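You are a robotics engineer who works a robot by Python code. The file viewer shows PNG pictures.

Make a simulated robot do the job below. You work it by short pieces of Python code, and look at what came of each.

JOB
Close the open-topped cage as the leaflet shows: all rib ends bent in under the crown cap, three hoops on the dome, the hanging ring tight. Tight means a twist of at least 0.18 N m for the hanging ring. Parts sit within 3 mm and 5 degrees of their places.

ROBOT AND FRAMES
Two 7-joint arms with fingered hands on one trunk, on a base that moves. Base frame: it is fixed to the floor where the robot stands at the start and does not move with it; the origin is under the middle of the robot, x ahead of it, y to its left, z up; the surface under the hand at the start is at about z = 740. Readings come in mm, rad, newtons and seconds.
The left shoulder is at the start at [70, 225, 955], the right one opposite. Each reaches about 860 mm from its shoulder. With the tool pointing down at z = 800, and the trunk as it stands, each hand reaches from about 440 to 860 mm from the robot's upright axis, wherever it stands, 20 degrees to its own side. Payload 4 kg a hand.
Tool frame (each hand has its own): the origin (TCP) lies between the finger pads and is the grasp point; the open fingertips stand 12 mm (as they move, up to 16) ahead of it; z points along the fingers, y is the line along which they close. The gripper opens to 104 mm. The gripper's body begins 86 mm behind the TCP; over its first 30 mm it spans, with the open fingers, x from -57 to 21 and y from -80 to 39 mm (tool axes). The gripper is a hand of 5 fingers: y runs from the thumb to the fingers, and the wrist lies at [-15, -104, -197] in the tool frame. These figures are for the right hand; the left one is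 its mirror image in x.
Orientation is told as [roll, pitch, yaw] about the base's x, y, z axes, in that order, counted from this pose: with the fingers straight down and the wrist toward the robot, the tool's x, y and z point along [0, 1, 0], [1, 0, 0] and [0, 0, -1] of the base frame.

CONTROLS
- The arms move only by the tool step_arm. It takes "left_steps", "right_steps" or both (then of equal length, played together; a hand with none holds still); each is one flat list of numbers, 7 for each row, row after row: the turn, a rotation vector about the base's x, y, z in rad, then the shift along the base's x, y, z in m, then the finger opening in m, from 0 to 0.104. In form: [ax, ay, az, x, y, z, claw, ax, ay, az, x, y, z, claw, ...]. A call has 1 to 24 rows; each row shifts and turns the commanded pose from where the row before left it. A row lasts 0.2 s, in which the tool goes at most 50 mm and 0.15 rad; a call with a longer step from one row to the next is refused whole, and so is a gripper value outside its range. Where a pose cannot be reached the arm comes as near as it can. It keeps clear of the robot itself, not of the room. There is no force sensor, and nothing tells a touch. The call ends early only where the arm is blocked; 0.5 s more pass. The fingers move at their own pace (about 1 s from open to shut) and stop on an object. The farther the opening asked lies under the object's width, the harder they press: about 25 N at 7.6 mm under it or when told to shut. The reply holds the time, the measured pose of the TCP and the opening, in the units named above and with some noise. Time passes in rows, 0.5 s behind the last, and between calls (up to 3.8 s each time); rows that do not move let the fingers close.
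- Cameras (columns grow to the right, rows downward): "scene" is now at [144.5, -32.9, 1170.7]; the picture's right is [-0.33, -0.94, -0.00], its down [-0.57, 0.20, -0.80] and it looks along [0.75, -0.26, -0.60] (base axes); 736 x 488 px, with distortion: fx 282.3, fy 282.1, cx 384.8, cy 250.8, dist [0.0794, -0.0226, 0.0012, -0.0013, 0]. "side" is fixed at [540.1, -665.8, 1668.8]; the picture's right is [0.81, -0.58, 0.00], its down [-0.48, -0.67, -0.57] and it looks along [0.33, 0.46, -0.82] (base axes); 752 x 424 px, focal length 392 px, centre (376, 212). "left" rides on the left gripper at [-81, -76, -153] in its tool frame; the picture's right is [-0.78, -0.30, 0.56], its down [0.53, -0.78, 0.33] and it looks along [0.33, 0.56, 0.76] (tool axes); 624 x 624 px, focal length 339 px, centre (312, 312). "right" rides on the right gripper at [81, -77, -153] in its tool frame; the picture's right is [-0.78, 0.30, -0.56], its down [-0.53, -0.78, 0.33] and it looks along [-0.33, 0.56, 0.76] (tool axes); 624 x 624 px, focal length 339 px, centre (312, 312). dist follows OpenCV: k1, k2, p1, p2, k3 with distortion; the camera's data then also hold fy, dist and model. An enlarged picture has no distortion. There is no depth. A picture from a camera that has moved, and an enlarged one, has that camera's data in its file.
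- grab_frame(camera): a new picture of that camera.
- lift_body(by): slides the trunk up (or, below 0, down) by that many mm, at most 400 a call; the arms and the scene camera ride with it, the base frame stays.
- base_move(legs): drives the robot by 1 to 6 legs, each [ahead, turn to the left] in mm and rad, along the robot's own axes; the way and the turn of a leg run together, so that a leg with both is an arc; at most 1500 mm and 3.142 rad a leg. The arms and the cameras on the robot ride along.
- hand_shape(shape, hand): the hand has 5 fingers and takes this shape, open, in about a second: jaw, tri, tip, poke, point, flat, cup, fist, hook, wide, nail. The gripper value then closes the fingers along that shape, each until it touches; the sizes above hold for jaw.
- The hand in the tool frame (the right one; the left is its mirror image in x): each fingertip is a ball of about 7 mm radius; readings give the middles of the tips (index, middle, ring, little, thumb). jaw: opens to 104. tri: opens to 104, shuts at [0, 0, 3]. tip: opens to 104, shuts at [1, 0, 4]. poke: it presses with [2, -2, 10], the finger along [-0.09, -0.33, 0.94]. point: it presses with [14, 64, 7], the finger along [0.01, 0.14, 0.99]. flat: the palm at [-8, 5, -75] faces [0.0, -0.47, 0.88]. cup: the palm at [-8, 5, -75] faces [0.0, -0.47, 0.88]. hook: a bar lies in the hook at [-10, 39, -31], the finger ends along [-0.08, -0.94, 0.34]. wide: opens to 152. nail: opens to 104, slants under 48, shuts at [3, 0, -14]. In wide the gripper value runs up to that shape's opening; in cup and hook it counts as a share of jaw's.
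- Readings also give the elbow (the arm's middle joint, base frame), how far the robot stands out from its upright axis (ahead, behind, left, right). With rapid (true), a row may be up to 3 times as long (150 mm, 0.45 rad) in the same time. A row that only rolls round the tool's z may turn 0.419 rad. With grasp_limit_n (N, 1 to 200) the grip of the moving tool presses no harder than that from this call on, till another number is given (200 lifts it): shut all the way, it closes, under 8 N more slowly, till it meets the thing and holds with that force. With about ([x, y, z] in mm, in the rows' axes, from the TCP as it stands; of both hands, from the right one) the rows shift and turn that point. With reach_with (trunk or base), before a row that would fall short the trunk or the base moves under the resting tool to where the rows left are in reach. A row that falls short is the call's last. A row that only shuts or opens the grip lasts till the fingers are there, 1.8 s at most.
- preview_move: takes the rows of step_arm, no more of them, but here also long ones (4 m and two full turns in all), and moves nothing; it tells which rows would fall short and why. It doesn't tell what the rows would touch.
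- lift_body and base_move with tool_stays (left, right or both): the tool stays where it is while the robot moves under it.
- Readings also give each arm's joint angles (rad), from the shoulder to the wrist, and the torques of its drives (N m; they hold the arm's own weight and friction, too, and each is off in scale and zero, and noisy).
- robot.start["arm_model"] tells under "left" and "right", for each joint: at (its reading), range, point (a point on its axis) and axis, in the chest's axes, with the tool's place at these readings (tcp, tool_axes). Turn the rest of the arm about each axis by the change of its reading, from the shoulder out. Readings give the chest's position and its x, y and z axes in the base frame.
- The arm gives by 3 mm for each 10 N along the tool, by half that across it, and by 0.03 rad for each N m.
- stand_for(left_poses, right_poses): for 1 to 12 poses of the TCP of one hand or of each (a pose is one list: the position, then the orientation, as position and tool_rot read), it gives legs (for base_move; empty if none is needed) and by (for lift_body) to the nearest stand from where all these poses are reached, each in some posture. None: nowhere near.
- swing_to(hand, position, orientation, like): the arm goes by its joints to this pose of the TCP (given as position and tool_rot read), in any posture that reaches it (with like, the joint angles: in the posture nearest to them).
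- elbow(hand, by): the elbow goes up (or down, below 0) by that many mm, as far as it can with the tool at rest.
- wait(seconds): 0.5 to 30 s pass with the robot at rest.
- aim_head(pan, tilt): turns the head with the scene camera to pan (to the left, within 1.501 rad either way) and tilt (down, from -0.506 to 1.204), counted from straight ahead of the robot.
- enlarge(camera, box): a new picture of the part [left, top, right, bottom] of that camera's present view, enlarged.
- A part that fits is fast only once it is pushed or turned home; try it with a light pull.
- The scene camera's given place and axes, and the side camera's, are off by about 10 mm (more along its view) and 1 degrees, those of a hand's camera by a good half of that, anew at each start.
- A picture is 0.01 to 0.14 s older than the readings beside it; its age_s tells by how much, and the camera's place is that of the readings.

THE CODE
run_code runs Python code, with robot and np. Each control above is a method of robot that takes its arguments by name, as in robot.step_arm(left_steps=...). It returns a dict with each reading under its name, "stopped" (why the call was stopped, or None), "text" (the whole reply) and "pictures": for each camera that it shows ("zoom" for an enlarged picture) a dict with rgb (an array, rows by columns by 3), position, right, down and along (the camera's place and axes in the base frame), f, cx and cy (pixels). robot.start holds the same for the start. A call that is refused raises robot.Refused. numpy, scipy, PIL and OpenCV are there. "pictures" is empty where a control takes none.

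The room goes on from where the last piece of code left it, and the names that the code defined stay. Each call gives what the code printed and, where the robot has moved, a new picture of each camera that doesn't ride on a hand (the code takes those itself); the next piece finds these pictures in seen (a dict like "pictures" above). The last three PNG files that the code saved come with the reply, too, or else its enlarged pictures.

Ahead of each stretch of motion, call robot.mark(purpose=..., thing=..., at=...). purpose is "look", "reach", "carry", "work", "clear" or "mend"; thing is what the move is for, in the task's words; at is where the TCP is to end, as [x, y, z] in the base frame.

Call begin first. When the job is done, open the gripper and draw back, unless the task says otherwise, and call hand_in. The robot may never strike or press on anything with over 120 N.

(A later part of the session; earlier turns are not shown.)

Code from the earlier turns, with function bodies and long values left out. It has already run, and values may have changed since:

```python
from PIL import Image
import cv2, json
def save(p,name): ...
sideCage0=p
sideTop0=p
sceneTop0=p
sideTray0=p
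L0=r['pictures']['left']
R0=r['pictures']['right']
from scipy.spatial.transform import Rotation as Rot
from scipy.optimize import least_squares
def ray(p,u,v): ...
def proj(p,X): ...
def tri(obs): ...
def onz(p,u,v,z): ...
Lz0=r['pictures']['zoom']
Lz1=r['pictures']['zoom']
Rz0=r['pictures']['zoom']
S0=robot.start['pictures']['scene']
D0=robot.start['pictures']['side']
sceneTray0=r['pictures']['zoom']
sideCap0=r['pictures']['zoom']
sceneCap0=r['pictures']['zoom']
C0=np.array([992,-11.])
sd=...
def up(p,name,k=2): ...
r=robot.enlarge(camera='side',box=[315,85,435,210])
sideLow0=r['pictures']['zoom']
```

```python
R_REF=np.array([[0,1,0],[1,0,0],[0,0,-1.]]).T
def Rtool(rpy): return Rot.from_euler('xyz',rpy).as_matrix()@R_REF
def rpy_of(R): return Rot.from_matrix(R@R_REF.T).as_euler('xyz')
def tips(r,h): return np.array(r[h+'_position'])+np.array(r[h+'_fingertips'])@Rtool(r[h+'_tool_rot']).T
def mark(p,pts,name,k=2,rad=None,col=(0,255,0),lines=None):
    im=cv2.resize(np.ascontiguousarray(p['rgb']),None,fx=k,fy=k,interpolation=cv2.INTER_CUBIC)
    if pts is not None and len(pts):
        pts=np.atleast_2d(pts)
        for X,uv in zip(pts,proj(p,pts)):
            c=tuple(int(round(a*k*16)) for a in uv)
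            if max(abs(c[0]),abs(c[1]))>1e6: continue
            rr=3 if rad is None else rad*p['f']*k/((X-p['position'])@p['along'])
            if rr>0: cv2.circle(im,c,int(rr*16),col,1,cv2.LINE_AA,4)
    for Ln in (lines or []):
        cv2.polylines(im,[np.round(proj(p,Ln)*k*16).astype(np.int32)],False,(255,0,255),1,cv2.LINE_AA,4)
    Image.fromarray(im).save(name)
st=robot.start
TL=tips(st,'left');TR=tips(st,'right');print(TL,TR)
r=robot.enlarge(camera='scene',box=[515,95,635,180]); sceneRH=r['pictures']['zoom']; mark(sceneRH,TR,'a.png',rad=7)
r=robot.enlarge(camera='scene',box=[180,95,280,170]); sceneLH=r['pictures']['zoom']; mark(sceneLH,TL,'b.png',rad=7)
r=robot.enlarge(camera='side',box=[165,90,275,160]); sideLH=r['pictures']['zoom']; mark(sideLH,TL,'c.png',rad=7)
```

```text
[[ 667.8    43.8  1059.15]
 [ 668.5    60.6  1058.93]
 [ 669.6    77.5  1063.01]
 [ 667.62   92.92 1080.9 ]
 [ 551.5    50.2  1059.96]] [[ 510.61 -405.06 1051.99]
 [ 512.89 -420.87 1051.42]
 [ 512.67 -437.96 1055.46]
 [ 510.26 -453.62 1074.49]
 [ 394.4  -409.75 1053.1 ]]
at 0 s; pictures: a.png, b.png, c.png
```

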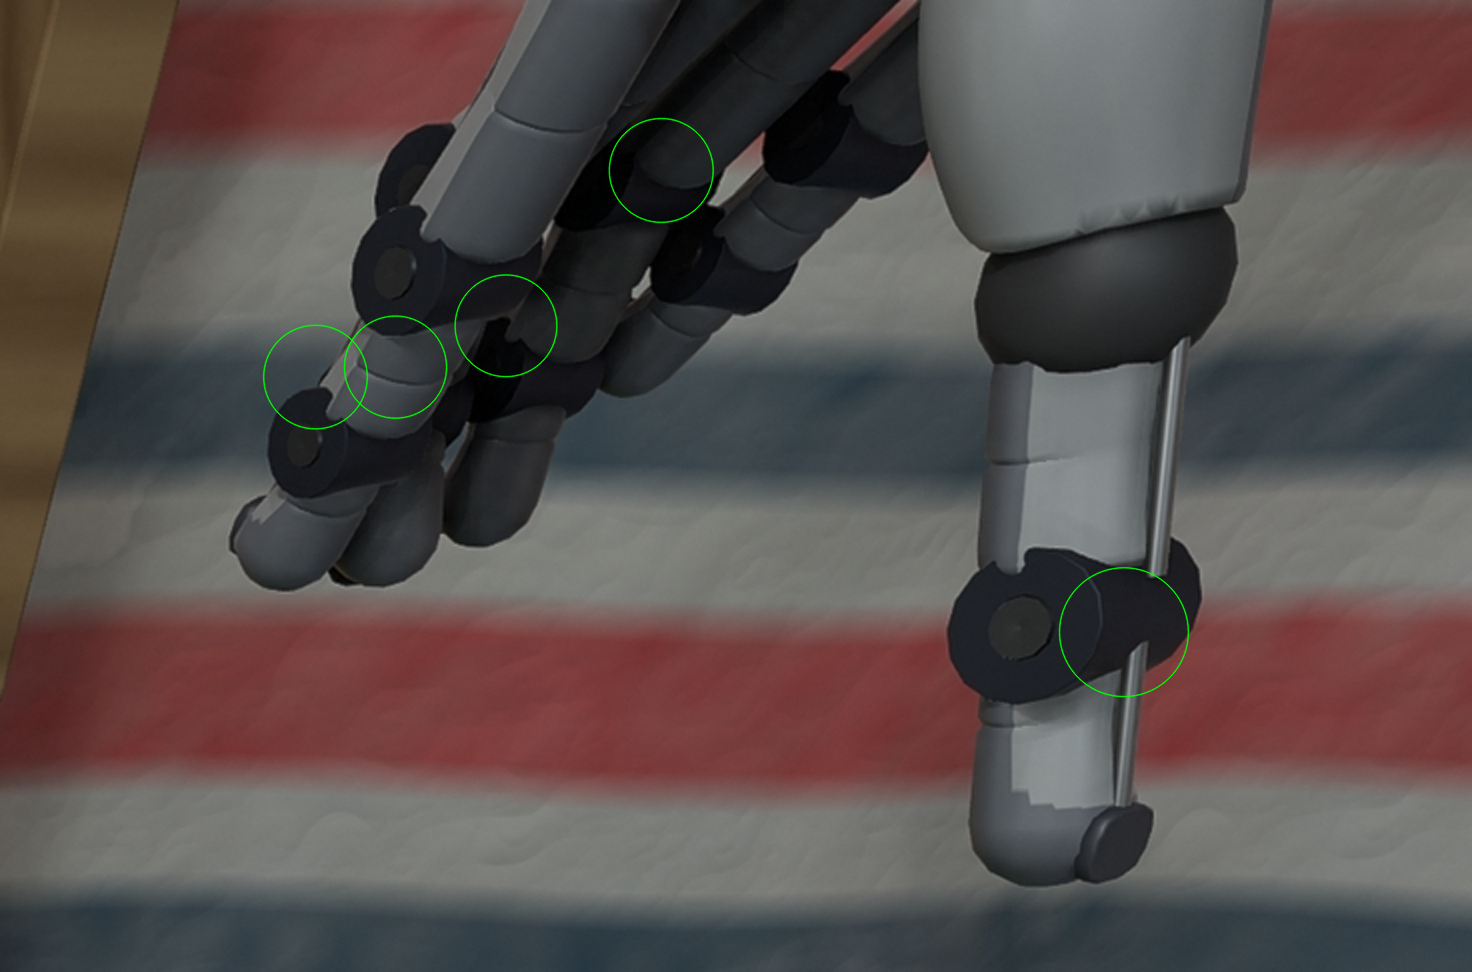

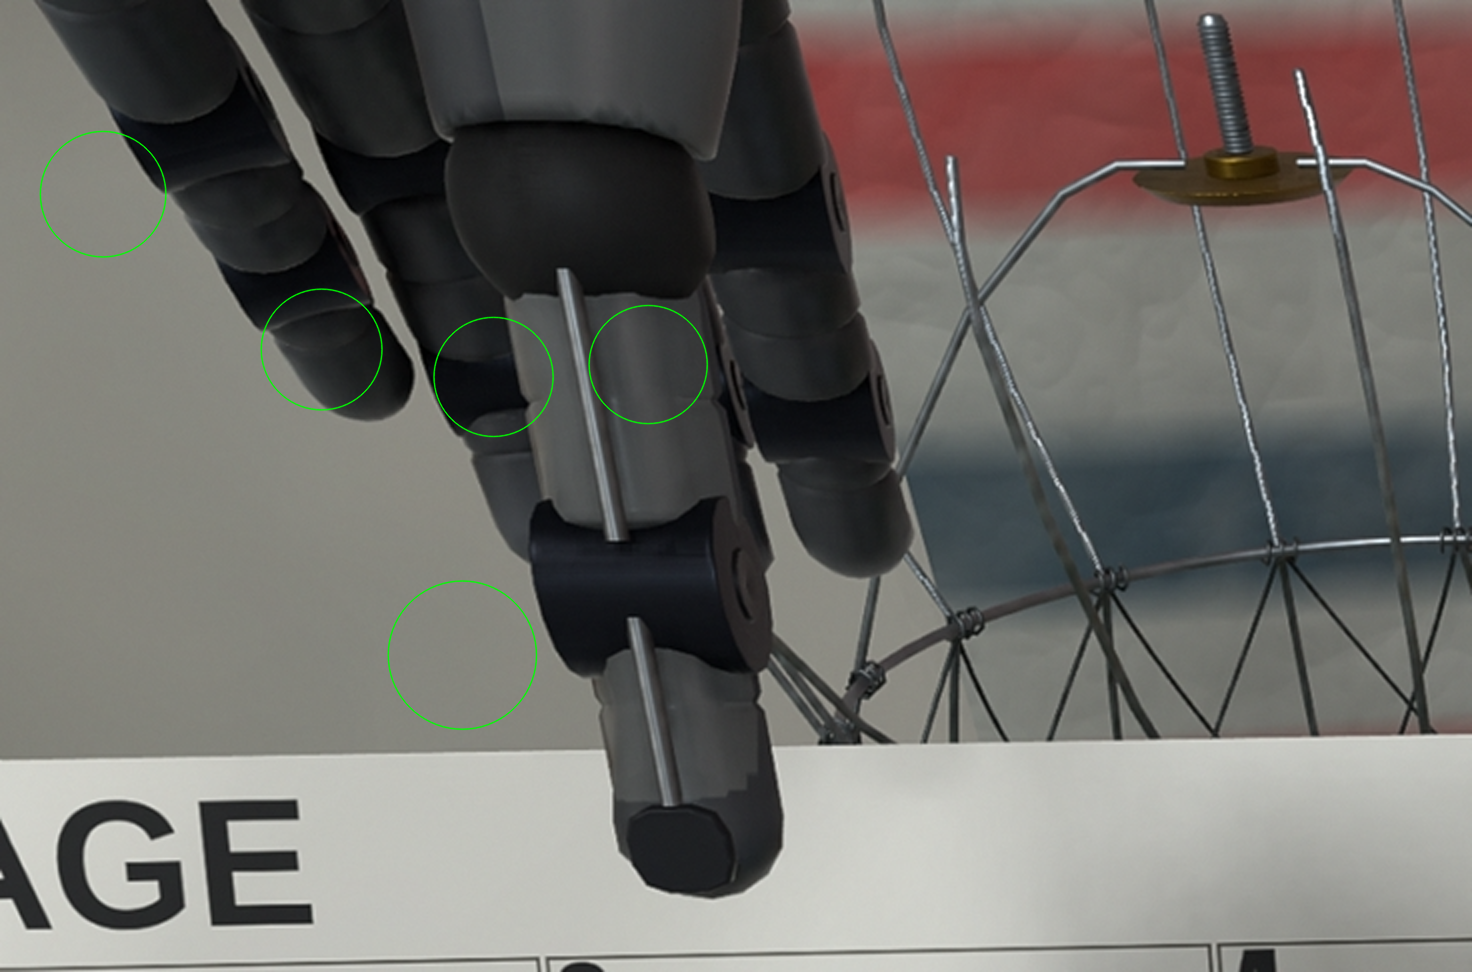

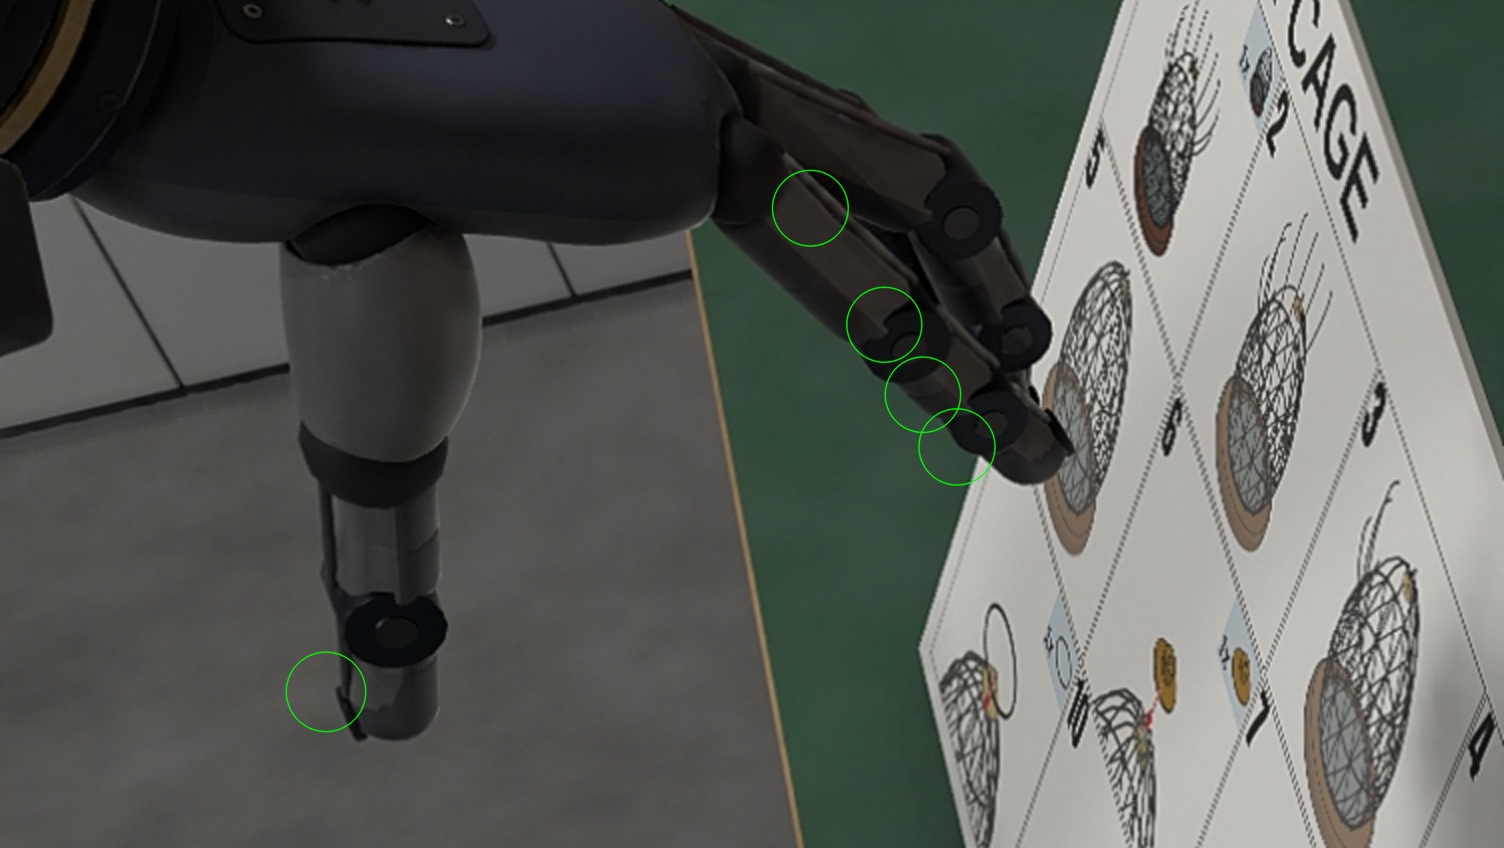

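```python
r=robot.enlarge(camera='side',box=[230,305,320,375]); sideRH=r['pictures']['zoom']; mark(sideRH,TR,'a.png',rad=7)
mark(L0,TL,'b.png',rad=7); mark(R0,TR,'c.png',rad=7)
```

```text
at 0 s; pictures: a.png, b.png, c.png
```

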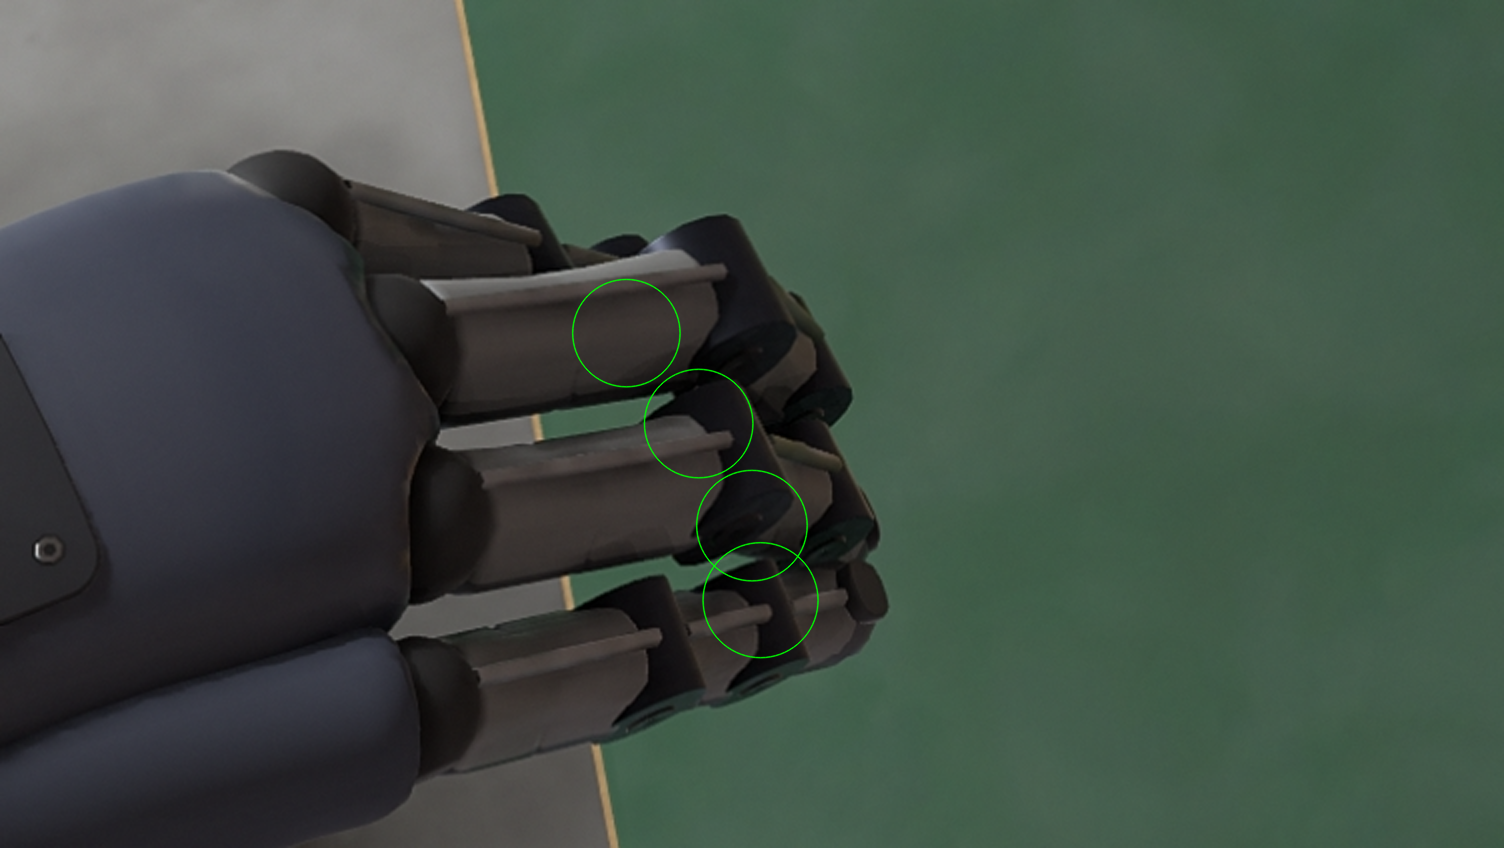

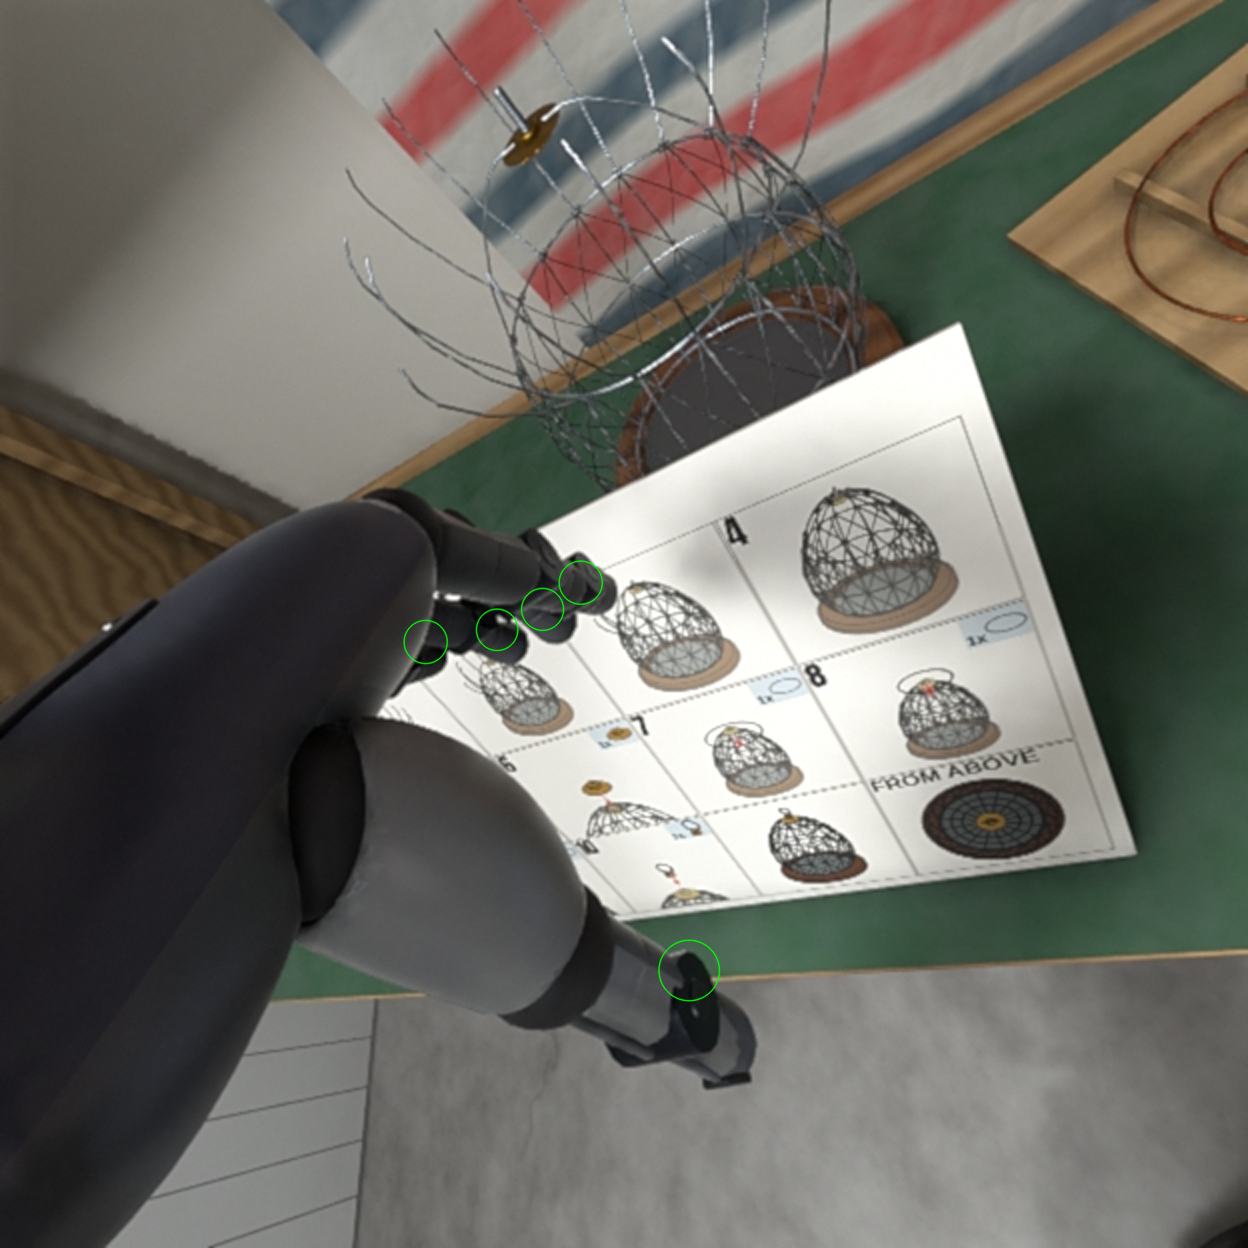

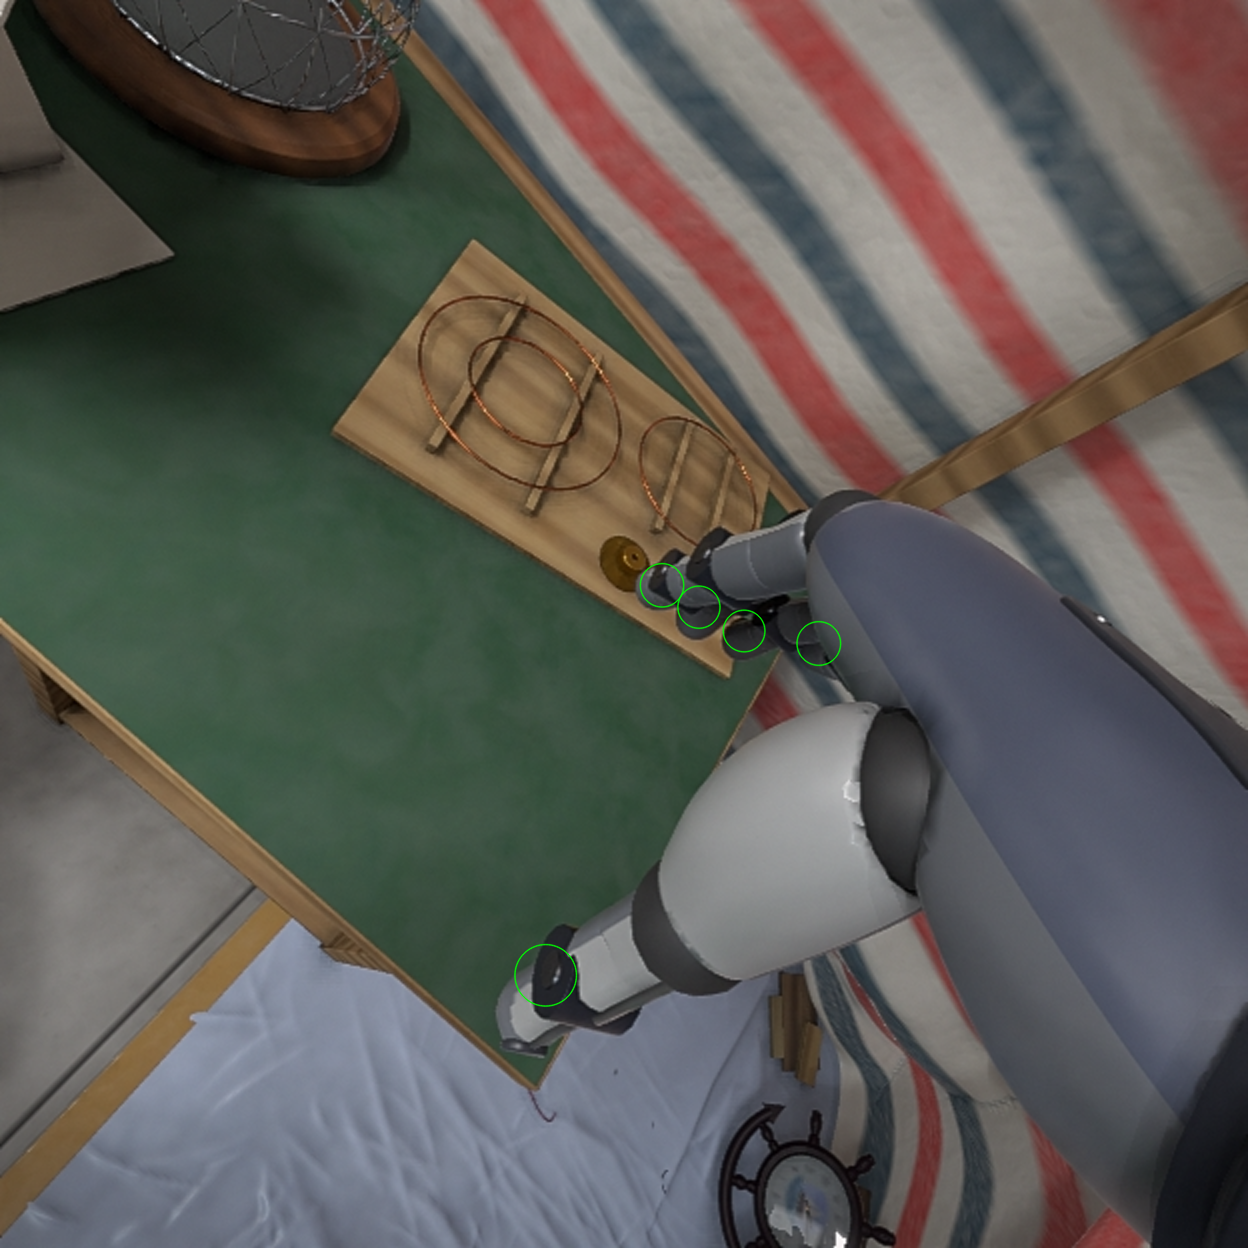

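```python
CAMS=['scene','side','left','right']
def corr(p,c):
    B=np.array([p['right'],p['down'],p['along']],float).T
    U,_,Vt=np.linalg.svd(B);B=U@Vt
    q=dict(p); q['position']=np.array(p['position'],float)+B@c[:3]
    B2=B@Rot.from_rotvec(np.array(c[3:])*1e-3).as_matrix()
    q['right'],q['down'],q['along']=B2.T
    return q
OBS=[] # cam, pic, name, u, v, sigma px
def add(cam,p,d,k=1,s=1.5):
    for n,(u,v) in d.items(): OBS.append((cam,p,n,u/k,v/k,s))
add('side',sideLow0,{'h0':(643,80),'h1':(559,113),'h2':(498,164),'h3':(467,231),'h4':(478,302),'h6':(603,408),'h7':(709,426),'h8':(816,414),'h9':(907,375),'h10':(965,313),'h11':(983,242),'h12':(963,175),'h13':(911,120),'h14':(832,84),'t7':(692,316)},2)
add('left',Lz0,{'h5':(779,698),'h4':(660,782),'h3':(552,822),'h2':(467,817),'h1':(416,774),'h0':(402,706),'h15':(419,620),'h14':(462,532),'h13':(533,440),'h12':(619,359),'h11':(714,303),'h10':(808,278),'h9':(886,293),'h8':(932,352),'h7':(932,452),'h6':(877,577),
 't15':(55,352),'t14':(133,207),'t13':(241,63),'t1':(52,498),'t2':(99,537),'t3':(168,768),'t4':(349,568),'t5':(506,293),'t6':(715,80)},2)
add('side',sideTop0,{'t15':(388,28),'t14':(481,42),'t13':(533,86),'t12':(605,126),'t11':(654,192),'t10':(666,280),'t9':(600,348),'t1':(232,81),'t2':(180,122),'t3':(51,199),'t4':(92,258),'t5':(183,292),'t6':(251,349),'stud':(376,196),'plate':(377,238)})
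add('scene',sceneTop0,{'t14':(149,76),'t13':(263,64),'t12':(365,62),'t11':(478,68),'t10':(592,87),'t9':(651,103),'t7':(641,162),'t6':(478,146),'t5':(338,149),'t4':(184,187),'stud':(299,124),
 'h15':(190,391),'h14':(254,372),'h13':(331,359),'h12':(406,354),'h11':(480,357),'h10':(535,368),'h0':(147,416)})
add('left',Lz1,{'stud':(219,193),'plate':(315,325)},s=3)
add('side',sideTray0,{'A':(167,132),'B':(337,11),'C':(581,249),'D':(401,421),'cap':(339,274)})
add('right',Rz0,{'A':(28,284),'B':(208,38),'C':(585,339),'D':(534,595),'cap':(414,441)})
add('scene',sceneTray0,{'A':(188,378),'B':(48,184),'C':(484,110),'D':(707,259),'cap':(506,243)})
add('left',L0,{'B':(1008,237),'lTR':(960,323),'lBR':(1136,853)},2,1)
add('scene',S0,{'lTR':(324.5,153),'lTL':(94,153),'lBR':(332,297)},s=1)
add('side',sideCage0,{'lTR':(385,650),'lTL':(200,117)},2)
add('scene',sceneRH,{'R0':(288,537),'R1':(385,535),'R2':(490,497),'R3':(640,352),'R4':(1040,820)},2,6)
add('scene',sceneLH,{'L0':(850,515),'L3':(362,365),'L4':(705,820)},2,6)
add('side',sideLH,{'L0':(1025,447),'L4':(397,700)},2,5)
add('left',L0,{'L0':(593,592),'L1':(553,620),'L2':(505,642),'L4':(722,1045)},2,3)
add('right',R0,{'R0':(659,587),'R1':(699,616),'R2':(744,636),'R4':(530,1015)},2,3)
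KNOWN={f'L{i}':TL[i] for i in range(5)}; KNOWN.update({f'R{i}':TR[i] for i in range(5)})
P0={'cx':992,'cy':-11,'phi':75,'rh':110,'zh':925,'zs':1060,'zp':1030,'Lr':150}
for k in range(16): P0[f'a{k}']=10
for n,X in {'A':[726,-248,745],'B':[1007,-236,745],'C':[1024,-648,745],'D':[740,-662,745],'cap':[780,-515,760],'lTR':[725,-102,990],'lTL':[838,300,990],'lBR':[570,-60,750]}.items():
    for i in range(3): P0[n+'xyz'[i]]=X[i]
for c in CAMS:
    for i in range(6): P0[c+str(i)]=0
def point(P,n):
    if n in KNOWN: return KNOWN[n]
    if n=='stud': return np.array([P['cx'],P['cy'],P['zs']])
    if n=='plate': return np.array([P['cx'],P['cy'],P['zp']])
    if n[0] in 'ht' and n[1:].isdigit():
        k=int(n[1:]); th=np.radians(P['phi']+22.5*k); r=P['rh']; z=P['zh']
        if n[0]=='t': a=np.radians(P[f'a{k}']); r+=P['Lr']*np.sin(a); z+=P['Lr']*np.cos(a)
        return np.array([P['cx']+r*np.cos(th),P['cy']+r*np.sin(th),z])
    return np.array([P[n+a] for a in 'xyz'])
def camc(P,c): return np.array([P[c+str(i)] for i in range(6)])
def resid(P,verbose=False):
    out=[];cache={}
    for cam,p,n,u,v,s in OBS:
        if id(p) not in cache: cache[id(p)]=corr(p,camc(P,cam))
        e=(proj(cache[id(p)],point(P,n))[0]-[u,v])/s; out+=list(e)
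        if verbose and np.abs(e).max()>1.5: print(cam,n,e*s)
    for c in CAMS:
        k=1 if c in('scene','side') else .6
        out+=list(camc(P,c)/(k*np.array([10,10,18,17,17,17])))
    out+=[(P[a+'z']-P['Az'])/1 for a in 'BCD']+[P['a0'],P['a8']]
    return np.array(out)
def solve(P0,resid):
    keys=list(P0); s=least_squares(lambda x:resid(dict(zip(keys,x))),np.array([P0[k] for k in keys],float),loss='soft_l1')
    cov=np.linalg.pinv(s.jac.T@s.jac)
    return dict(zip(keys,s.x)),dict(zip(keys,np.sqrt(np.diag(cov))))
P,SD=solve(P0,resid); resid(P,True)
print({k:(round(v,1),round(SD[k],1)) for k,v in P.items()})
```

```text
side h6 [2.9 0.7]
left h5 [-0.27 -3.  ]
side t9 [-2.57  1.29]
{'cx': (np.float64(983.6), np.float64(2.3)), 'cy': (np.float64(-0.6), np.float64(1.5)), 'phi': (np.float64(74.9), np.float64(0.2)), 'rh': (np.float64(101.6), np.float64(0.5)), 'zh': (np.float64(944.9), np.float64(1.3)), 'zs': (np.float64(1068.8), np.float64(1.0)), 'zp': (np.float64(1041.6), np.float64(1.1)), 'Lr': (np.float64(134.8), np.float64(0.6)), 'a0': (np.float64(-0.0), np.float64(1.0)), 'a1': (np.float64(5.0), np.float64(0.4)), 'a2': (np.float64(5.0), np.float64(0.3)), 'a3': (np.float64(29.9), np.float64(0.3)), 'a4': (np.float64(20.9), np.float64(0.2)), 'a5': (np.float64(10.1), np.float64(0.3)), 'a6': (np.float64(14.8), np.float64(0.3)), 'a7': (np.float64(28.8), np.float64(0.3)), 'a8': (np.float64(0.0), np.float64(1.0)), 'a9': (np.float64(24.7), np.float64(0.3)), 'a10': (np.float64(24.8), np.float64(0.3)), 'a11': (np.float64(17.2), np.float64(0.4)), 'a12': (np.float64(10.9), np.float64(0.4)), 'a13': (np.float64(4.7), np.float64(0.5)), 'a14': (np.float64(14.0), np.float64(0.5)), 'a15': (np.float64(15.1), np.float64(0.6)), 'Ax': (np.float64(709.8), np.float64(2.2)), 'Ay': (np.float64(-254.0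), np.float64(1.2)), 'Az': (np.float64(745.0), np.float64(2.2)), 'Bx': (np.float64(989.9), np.float64(3.6)), 'By': (np.float64(-237.8), np.float64(1.6)), 'Bz': (np.float64(745.3), np.float64(2.3)), 'Cx': (np.float64(1011.5), np.float64(4.6)), 'Cy': (np.float64(-638.7), np.float64(2.6)), 'Cz': (np.float64(745.0), np.float64(2.3)), 'Dx': (np.float64(733.7), np.float64(3.3)), 'Dy': (np.float64(-653.9), np.float64(2.6)), 'Dz': (np.float64(745.1), np.float64(2.3)), 'capx': (np.float64(769.6), np.float64(3.2)), 'capy': (np.float64(-509.3), np.float64(2.0)), 'capz': (np.float64(764.2), np.float64(2.5)), 'lTRx': (np.float64(720.3), np.float64(1.8)), 'lTRy': (np.float64(-91.1), np.float64(0.9)), 'lTRz': (np.float64(1004.4), np.float64(1.6)), 'lTLx': (np.float64(824.1), np.float64(2.8)), 'lTLy': (np.float64(315.8), np.float64(3.0)), 'lTLz': (np.float64(1004.7), np.float64(2.1)), 'lBRx': (np.float64(574.7), np.float64(1.6)), 'lBRy': (np.float64(-53.7), np.float64(1.3)), 'lBRz': (np.float64(745.5), np.float64(3.9)), 'scene0': (np.float64(2.8), np.float64(2.5)), 'scene1': (np.float64(-6.3), np.float64(1.0)), 'scene2': (np.float64(-24.6), np.float64(1.0)), 'scene3': (np.float64(8.5), np.float64(1.6)), 'scene4': (np.float64(-19.7), np.float64(3.6)), 'scene5': (np.float64(-15.1), np.float64(2.4)), 'side0': (np.float64(0.5), np.float64(4.2)), 'side1': (np.float64(-2.4), np.float64(2.6)), 'side2': (np.float64(2.0), np.float64(2.8)), 'side3': (np.float64(-1.6), np.float64(2.5)), 'side4': (np.float64(-13.1), np.float64(3.4)), 'side5': (np.float64(-2.2), np.float64(3.4)), 'left0': (np.float64(-4.2), np.float64(0.9)), 'left1': (np.float64(-4.9), np.float64(1.0)), 'left2': (np.float64(16.4), np.float64(1.2)), 'left3': (np.float64(0.4), np.float64(2.9)), 'left4': (np.float64(-8.1), np.float64(2.3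)), 'left5': (np.float64(-17.0), np.float64(3.5)), 'right0': (np.float64(2.6), np.float64(1.3)), 'right1': (np.float64(-3.7), np.float64(1.8)), 'right2': (np.float64(8.7), np.float64(2.4)), 'right3': (np.float64(-3.0), np.float64(4.4)), 'right4': (np.float64(-5.4), np.float64(3.4)), 'right5': (np.float64(0.9), np.float64(4.2))}
at 0 s; pictures: none, as the robot has not moved
```

```python
def cc(p,cam): return corr(p,camc(P,cam))
def onrad(p,u,v,k):
    th=np.radians(P['phi']+22.5*k); e=np.array([np.cos(th),np.sin(th),0]); n=np.array([-e[1],e[0],0]); c=np.array([P['cx'],P['cy'],0])
    o,d=ray(p,u,v); X=o+d*((c-o)@n)/(d@n); return np.array([(X-c)@e,X[2]])
q=cc(Lz1,'left')
for uv in [(352,282),(403,238),(472,219),(620,237)]: print('k8',onrad(q,*uv,8))
for uv in [(265,356),(217,396),(192,455),(183,610)]: print('k0',onrad(q,*uv,0))
for n,uv in [('plateL',(238,408)),('plateR',(393,240)),('studL',(240,262)),('studR',(266,246)),('collarL',(278,338)),('collarR',(331,290))]: print(n,onrad(q,*uv,0))
q=cc(Lz0,'left')
for uv in [(555,204),(690,218),(810,266),(880,308),(932,352)]: print('k8',onrad(q,uv[0]/2,uv[1]/2,8))
for uv in [(349,377),(342,490),(360,600),(380,660),(402,706)]: print('k0',onrad(q,uv[0]/2,uv[1]/2,0))
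q=cc(sceneLH,'scene')
for uv in [(1186,164),(1117,164),(1062,195),(982,298),(903,470),(868,620)]: print('k0 sc',onrad(q,uv[0]/2,uv[1]/2,0))
for n,uv in [('plateL',(1133,180)),('plateR',(1353,175)),('studL',(1212,100)),('studR',(1241,98)),('studtop',(1212,16)),('collarL',(1205,155)),('collarR',(1277,153)),('collarbot',(1207,172))]: print(n,onrad(q,uv[0]/2,uv[1]/2,0))
r=robot.enlarge(camera='side',box=[360,232,465,320]); sideH1=r['pictures']['zoom']; up(sideH1,'a.png')
r=robot.enlarge(camera='side',box=[435,285,525,365]); sideH2=r['pictures']['zoom']; up(sideH2,'b.png')
up(sceneTray0,'c.png')
```

```text
k8 [  10.84 1043.23]
k8 [  23.49 1043.34]
k8 [  36.01 1038.21]
k8 [  57.18 1019.29]
k0 [  11.59 1043.18]
k0 [  24.42 1043.27]
k0 [  36.52 1037.87]
k0 [  61.44 1014.94]
plateL [  22.58 1039.1 ]
plateR [ -21.74 1044.18]
studL [   4.22 1058.32]
studR [  -1.6  1057.45]
collarL [   7.31 1044.13]
collarR [  -6.67 1044.53]
k8 [  35.95 1037.79]
k8 [  62.67 1014.63]
k8 [ 83.08 985.88]
k8 [ 94.08 964.91]
k8 [101.27 945.31]
k0 [  36.81 1037.53]
k0 [  61.73 1014.77]
k0 [ 83.33 984.39]
k0 [ 93.85 963.66]
k0 [100.71 945.06]
k0 sc [  10.95 1043.35]
k0 sc [  24.31 1043.47]
k0 sc [  36.39 1037.98]
k0 sc [  57.02 1019.27]
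k0 sc [ 81.82 986.67]
k0 sc [ 97.52 956.81]
plateL [  21.92 1040.57]
plateR [ -21.05 1041.11]
studL [   3.23 1054.68]
studR [  -2.43 1054.99]
studtop [  -0.22 1069.29]
collarL [   6.88 1044.93]
collarR [  -7.15 1045.18]
collarbot [   7.22 1041.89]
at 0 s; pictures: a.png, b.png, c.png
```

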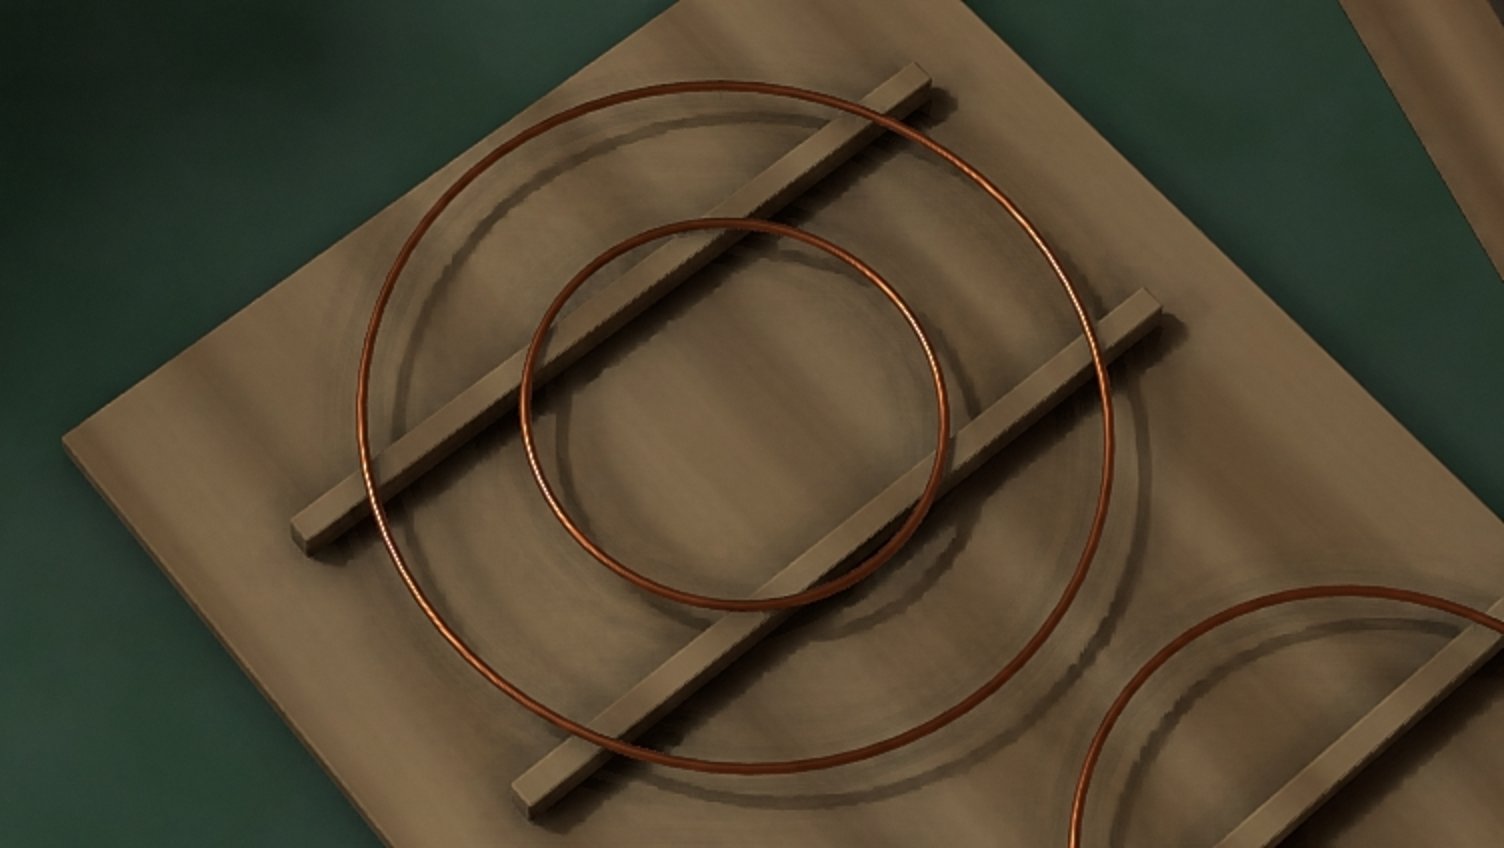

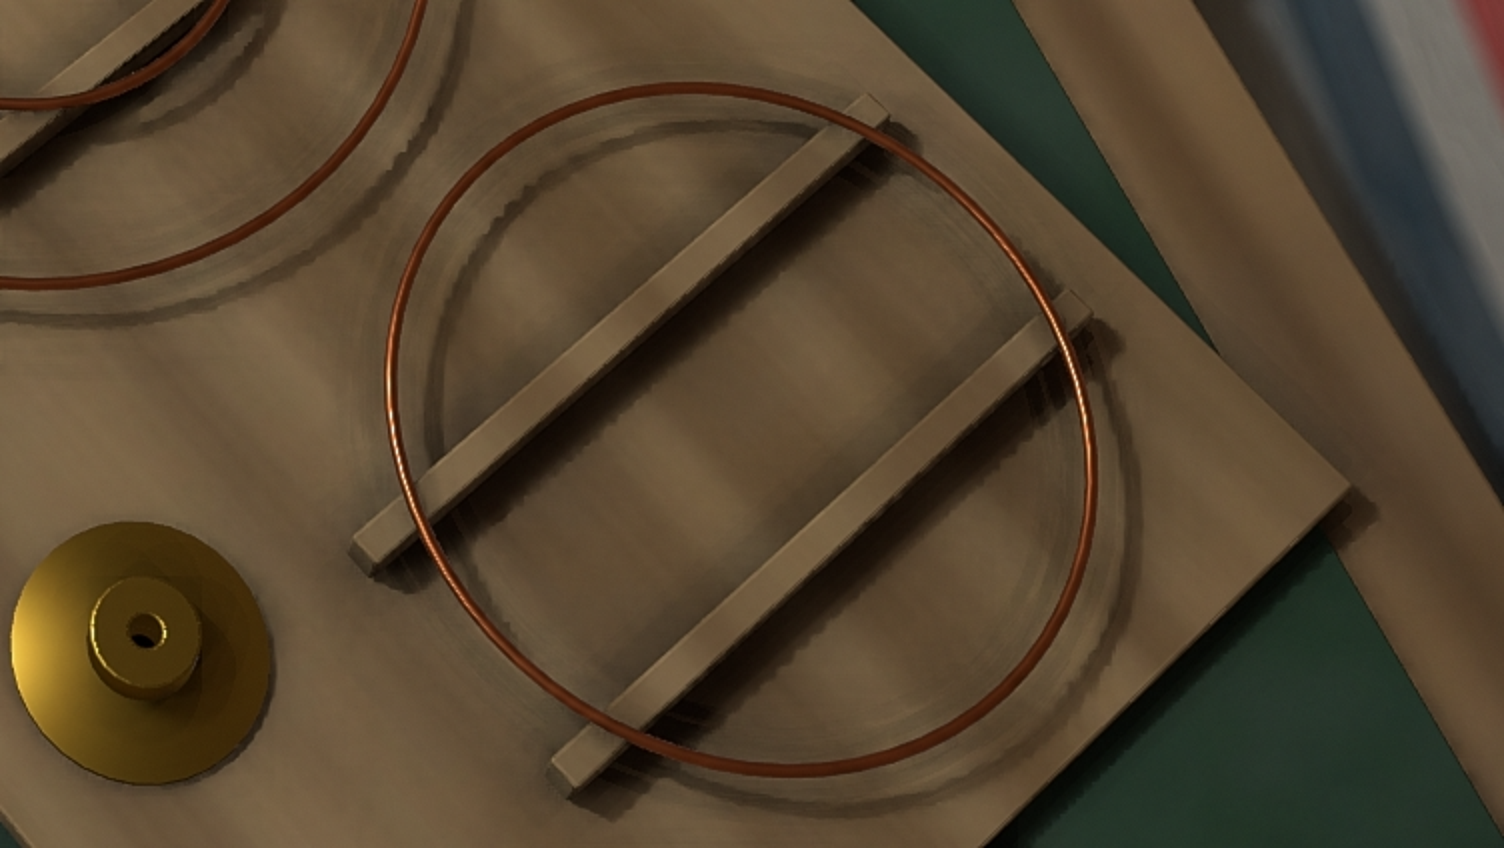

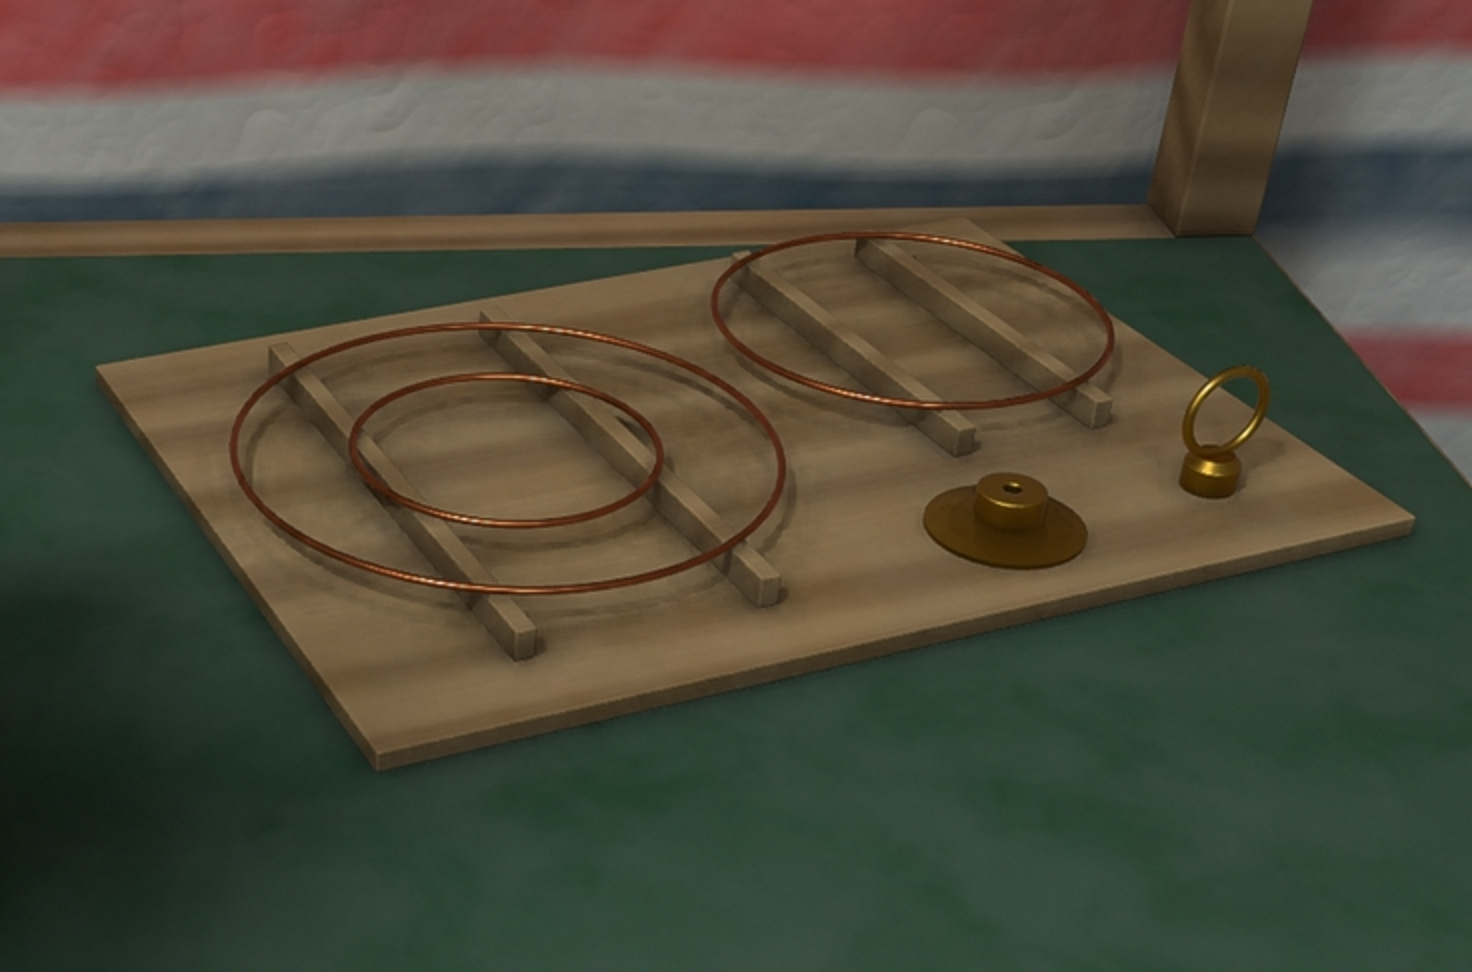

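```python
def circfit(views,z0,c0,r0):
    def f(x):
        out=[]
        for p,uvs in views:
            for u,v in uvs:
                X=onz(p,u,v,x[2]); out.append(np.hypot(X[0]-x[0],X[1]-x[1])-x[3])
        return out
    s=least_squares(f,[*c0,z0,r0]); return s.x,np.std(s.fun)
h=lambda L:[(u/2,v/2) for u,v in L]
sH1=cc(sideH1,'side');sH2=cc(sideH2,'side');sT=cc(sceneTray0,'scene');rZ=cc(Rz0,'right')
print('big',circfit([(sH1,h([(720,86),(362,420),(750,769),(1108,440),(490,160),(1000,198),(470,660),(1020,662)])),(sT,h([(235,445),(490,326),(783,468),(530,590)])),(rZ,[(141,190),(220,111),(395,280),(315,356)])],757,[870,-350],90))
print('small',circfit([(sH1,h([(725,223),(525,410),(745,606),(945,420)])),(sT,h([(353,446),(495,376),(660,455),(515,524)])),(rZ,[(204,200),(243,163),(346,260),(305,300)])],757,[870,-350],50))
print('mid',circfit([(sH2,h([(690,88),(390,390),(795,771),(1091,465)])),(sT,h([(715,302),(875,235),(1111,334),(950,405)])),(rZ,[(421,315),(466,265),(568,385)])],757,[900,-550],75))
a=cc(sideCap0,'side');b=cc(sceneCap0,'scene')
print('cap hole',tri([(a,299,123),(b,222,266),(rZ,414,441)]))
print('cap rim',circfit([(a,[(219,135),(296,58),(375,138),(300,214)]),(b,[(89,311),(336,340),(235,384)])],747,[770,-510],27))
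print('cap boss',circfit([(a,[(265,123),(297,91),(332,125),(300,156)]),(b,[(168,263),(276,272),(215,242),(228,292)])],762,[770,-510],12))
print('ring top',tri([(a,487,300),(b,563,88)]))
robot.mark(purpose='look',thing='room above the cage',at=[610,50,1062])
r=robot.aim_head(pan=-0.2,tilt=0.3); S1=r['pictures']['scene']; print(r['text'][-300:]); print({k:v for k,v in S1.items() if k!='rgb'})
```

```text
big (array([ 855.56, -355.77,  760.73,   97.88]), np.float64(0.5012650570506554))
small (array([ 856.11, -355.64,  760.38,   55.07]), np.float64(0.3796474233042999))
mid (array([ 907.17, -548.53,  760.6 ,   76.33]), np.float64(0.33410873289147847))
cap hole (array([ 770.2 , -509.76,  763.1 ]), [0.2, 0.5, 0.6])
cap rim (array([ 770.38, -510.26,  747.84,   28.18]), np.float64(0.3017311466962444))
cap boss (array([ 769.85, -509.79,  762.7 ,   11.86]), np.float64(0.2688230004922939))
ring top (array([ 776.21, -597.24,  792.53]), [1.2, 1.2])
Traceback (most recent call last):
  File "code12", line 21, in <module>
    r=robot.aim_head(pan=-0.2,tilt=0.3); S1=r['pictures']['scene']; print(r['text'][-300:]); print({k:v for k,v in S1.items() if k!='rgb'})
                                            ~~~~~~~~~~~~~^^^^^^^^^
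KeyError: 'scene'
at 1 s; pictures: scene, side
```

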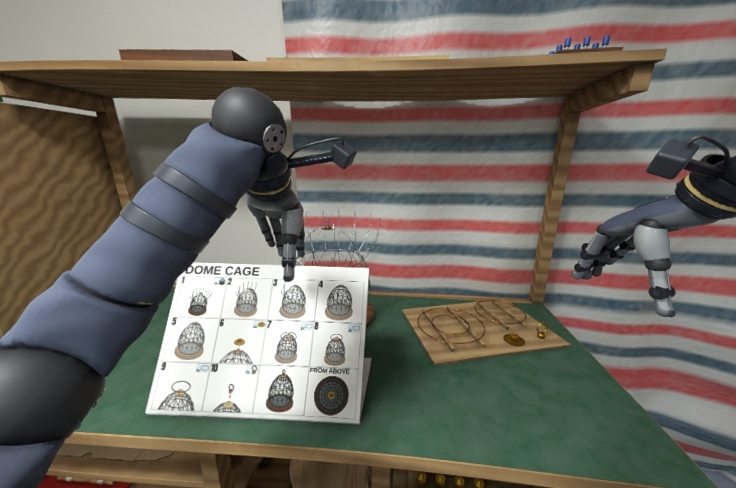

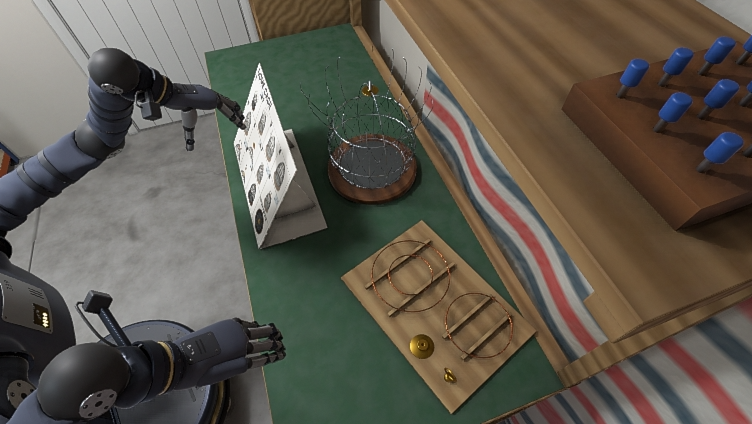

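```python
print(r.keys(), r['pictures'].keys(), seen.keys())
S1=seen['scene']; print({k:v for k,v in S1.items() if k!='rgb'})
r=robot.enlarge(camera='scene',box=[540,25,690,125]); sSh=r['pictures']['zoom']; up(sSh,'a.png')
r=robot.enlarge(camera='side',box=[545,255,752,400]); dSh=r['pictures']['zoom']; up(dSh,'b.png')
r=robot.enlarge(camera='scene',box=[190,70,400,290]); sLH1=r['pictures']['zoom']; 
mark(cc(sLH1,'scene'),np.array([point(P,f't{k}') for k in range(16)]+[point(P,'stud')]+list(TL)),'c.png')
```

```text
dict_keys(['stopped', 'text', 'time', 'left_position', 'left_tool_rot', 'left_grip_width', 'left_shape', 'left_fingertips', 'left_joint angles', 'left_joint torques', 'left_elbow', 'right_position', 'right_tool_rot', 'right_grip_width', 'right_shape', 'right_fingertips', 'right_joint angles', 'right_joint torques', 'right_elbow', 'trunk travel left (down, up)', 'robot x, y, heading', 'stands out', 'chest position', 'chest axes', 'head pan, tilt', 'pictures']) dict_keys([]) dict_keys(['scene', 'side'])
{'position': array([ 157.3,  -21.8, 1207.3]), 'right': array([-0.2 , -0.98, -0.  ]), 'down': array([-0.29,  0.06, -0.96]), 'along': array([ 0.94, -0.19, -0.3 ]), 'f': 282.3, 'cx': 384.8, 'cy': 250.8, 'fy': 282.1, 'dist': array([ 0.08, -0.02,  0.  , -0.  ,  0.  ]), 'model': 'radial', 'age_s': 0.027}
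at 1 s; pictures: a.png, b.png, c.png
```

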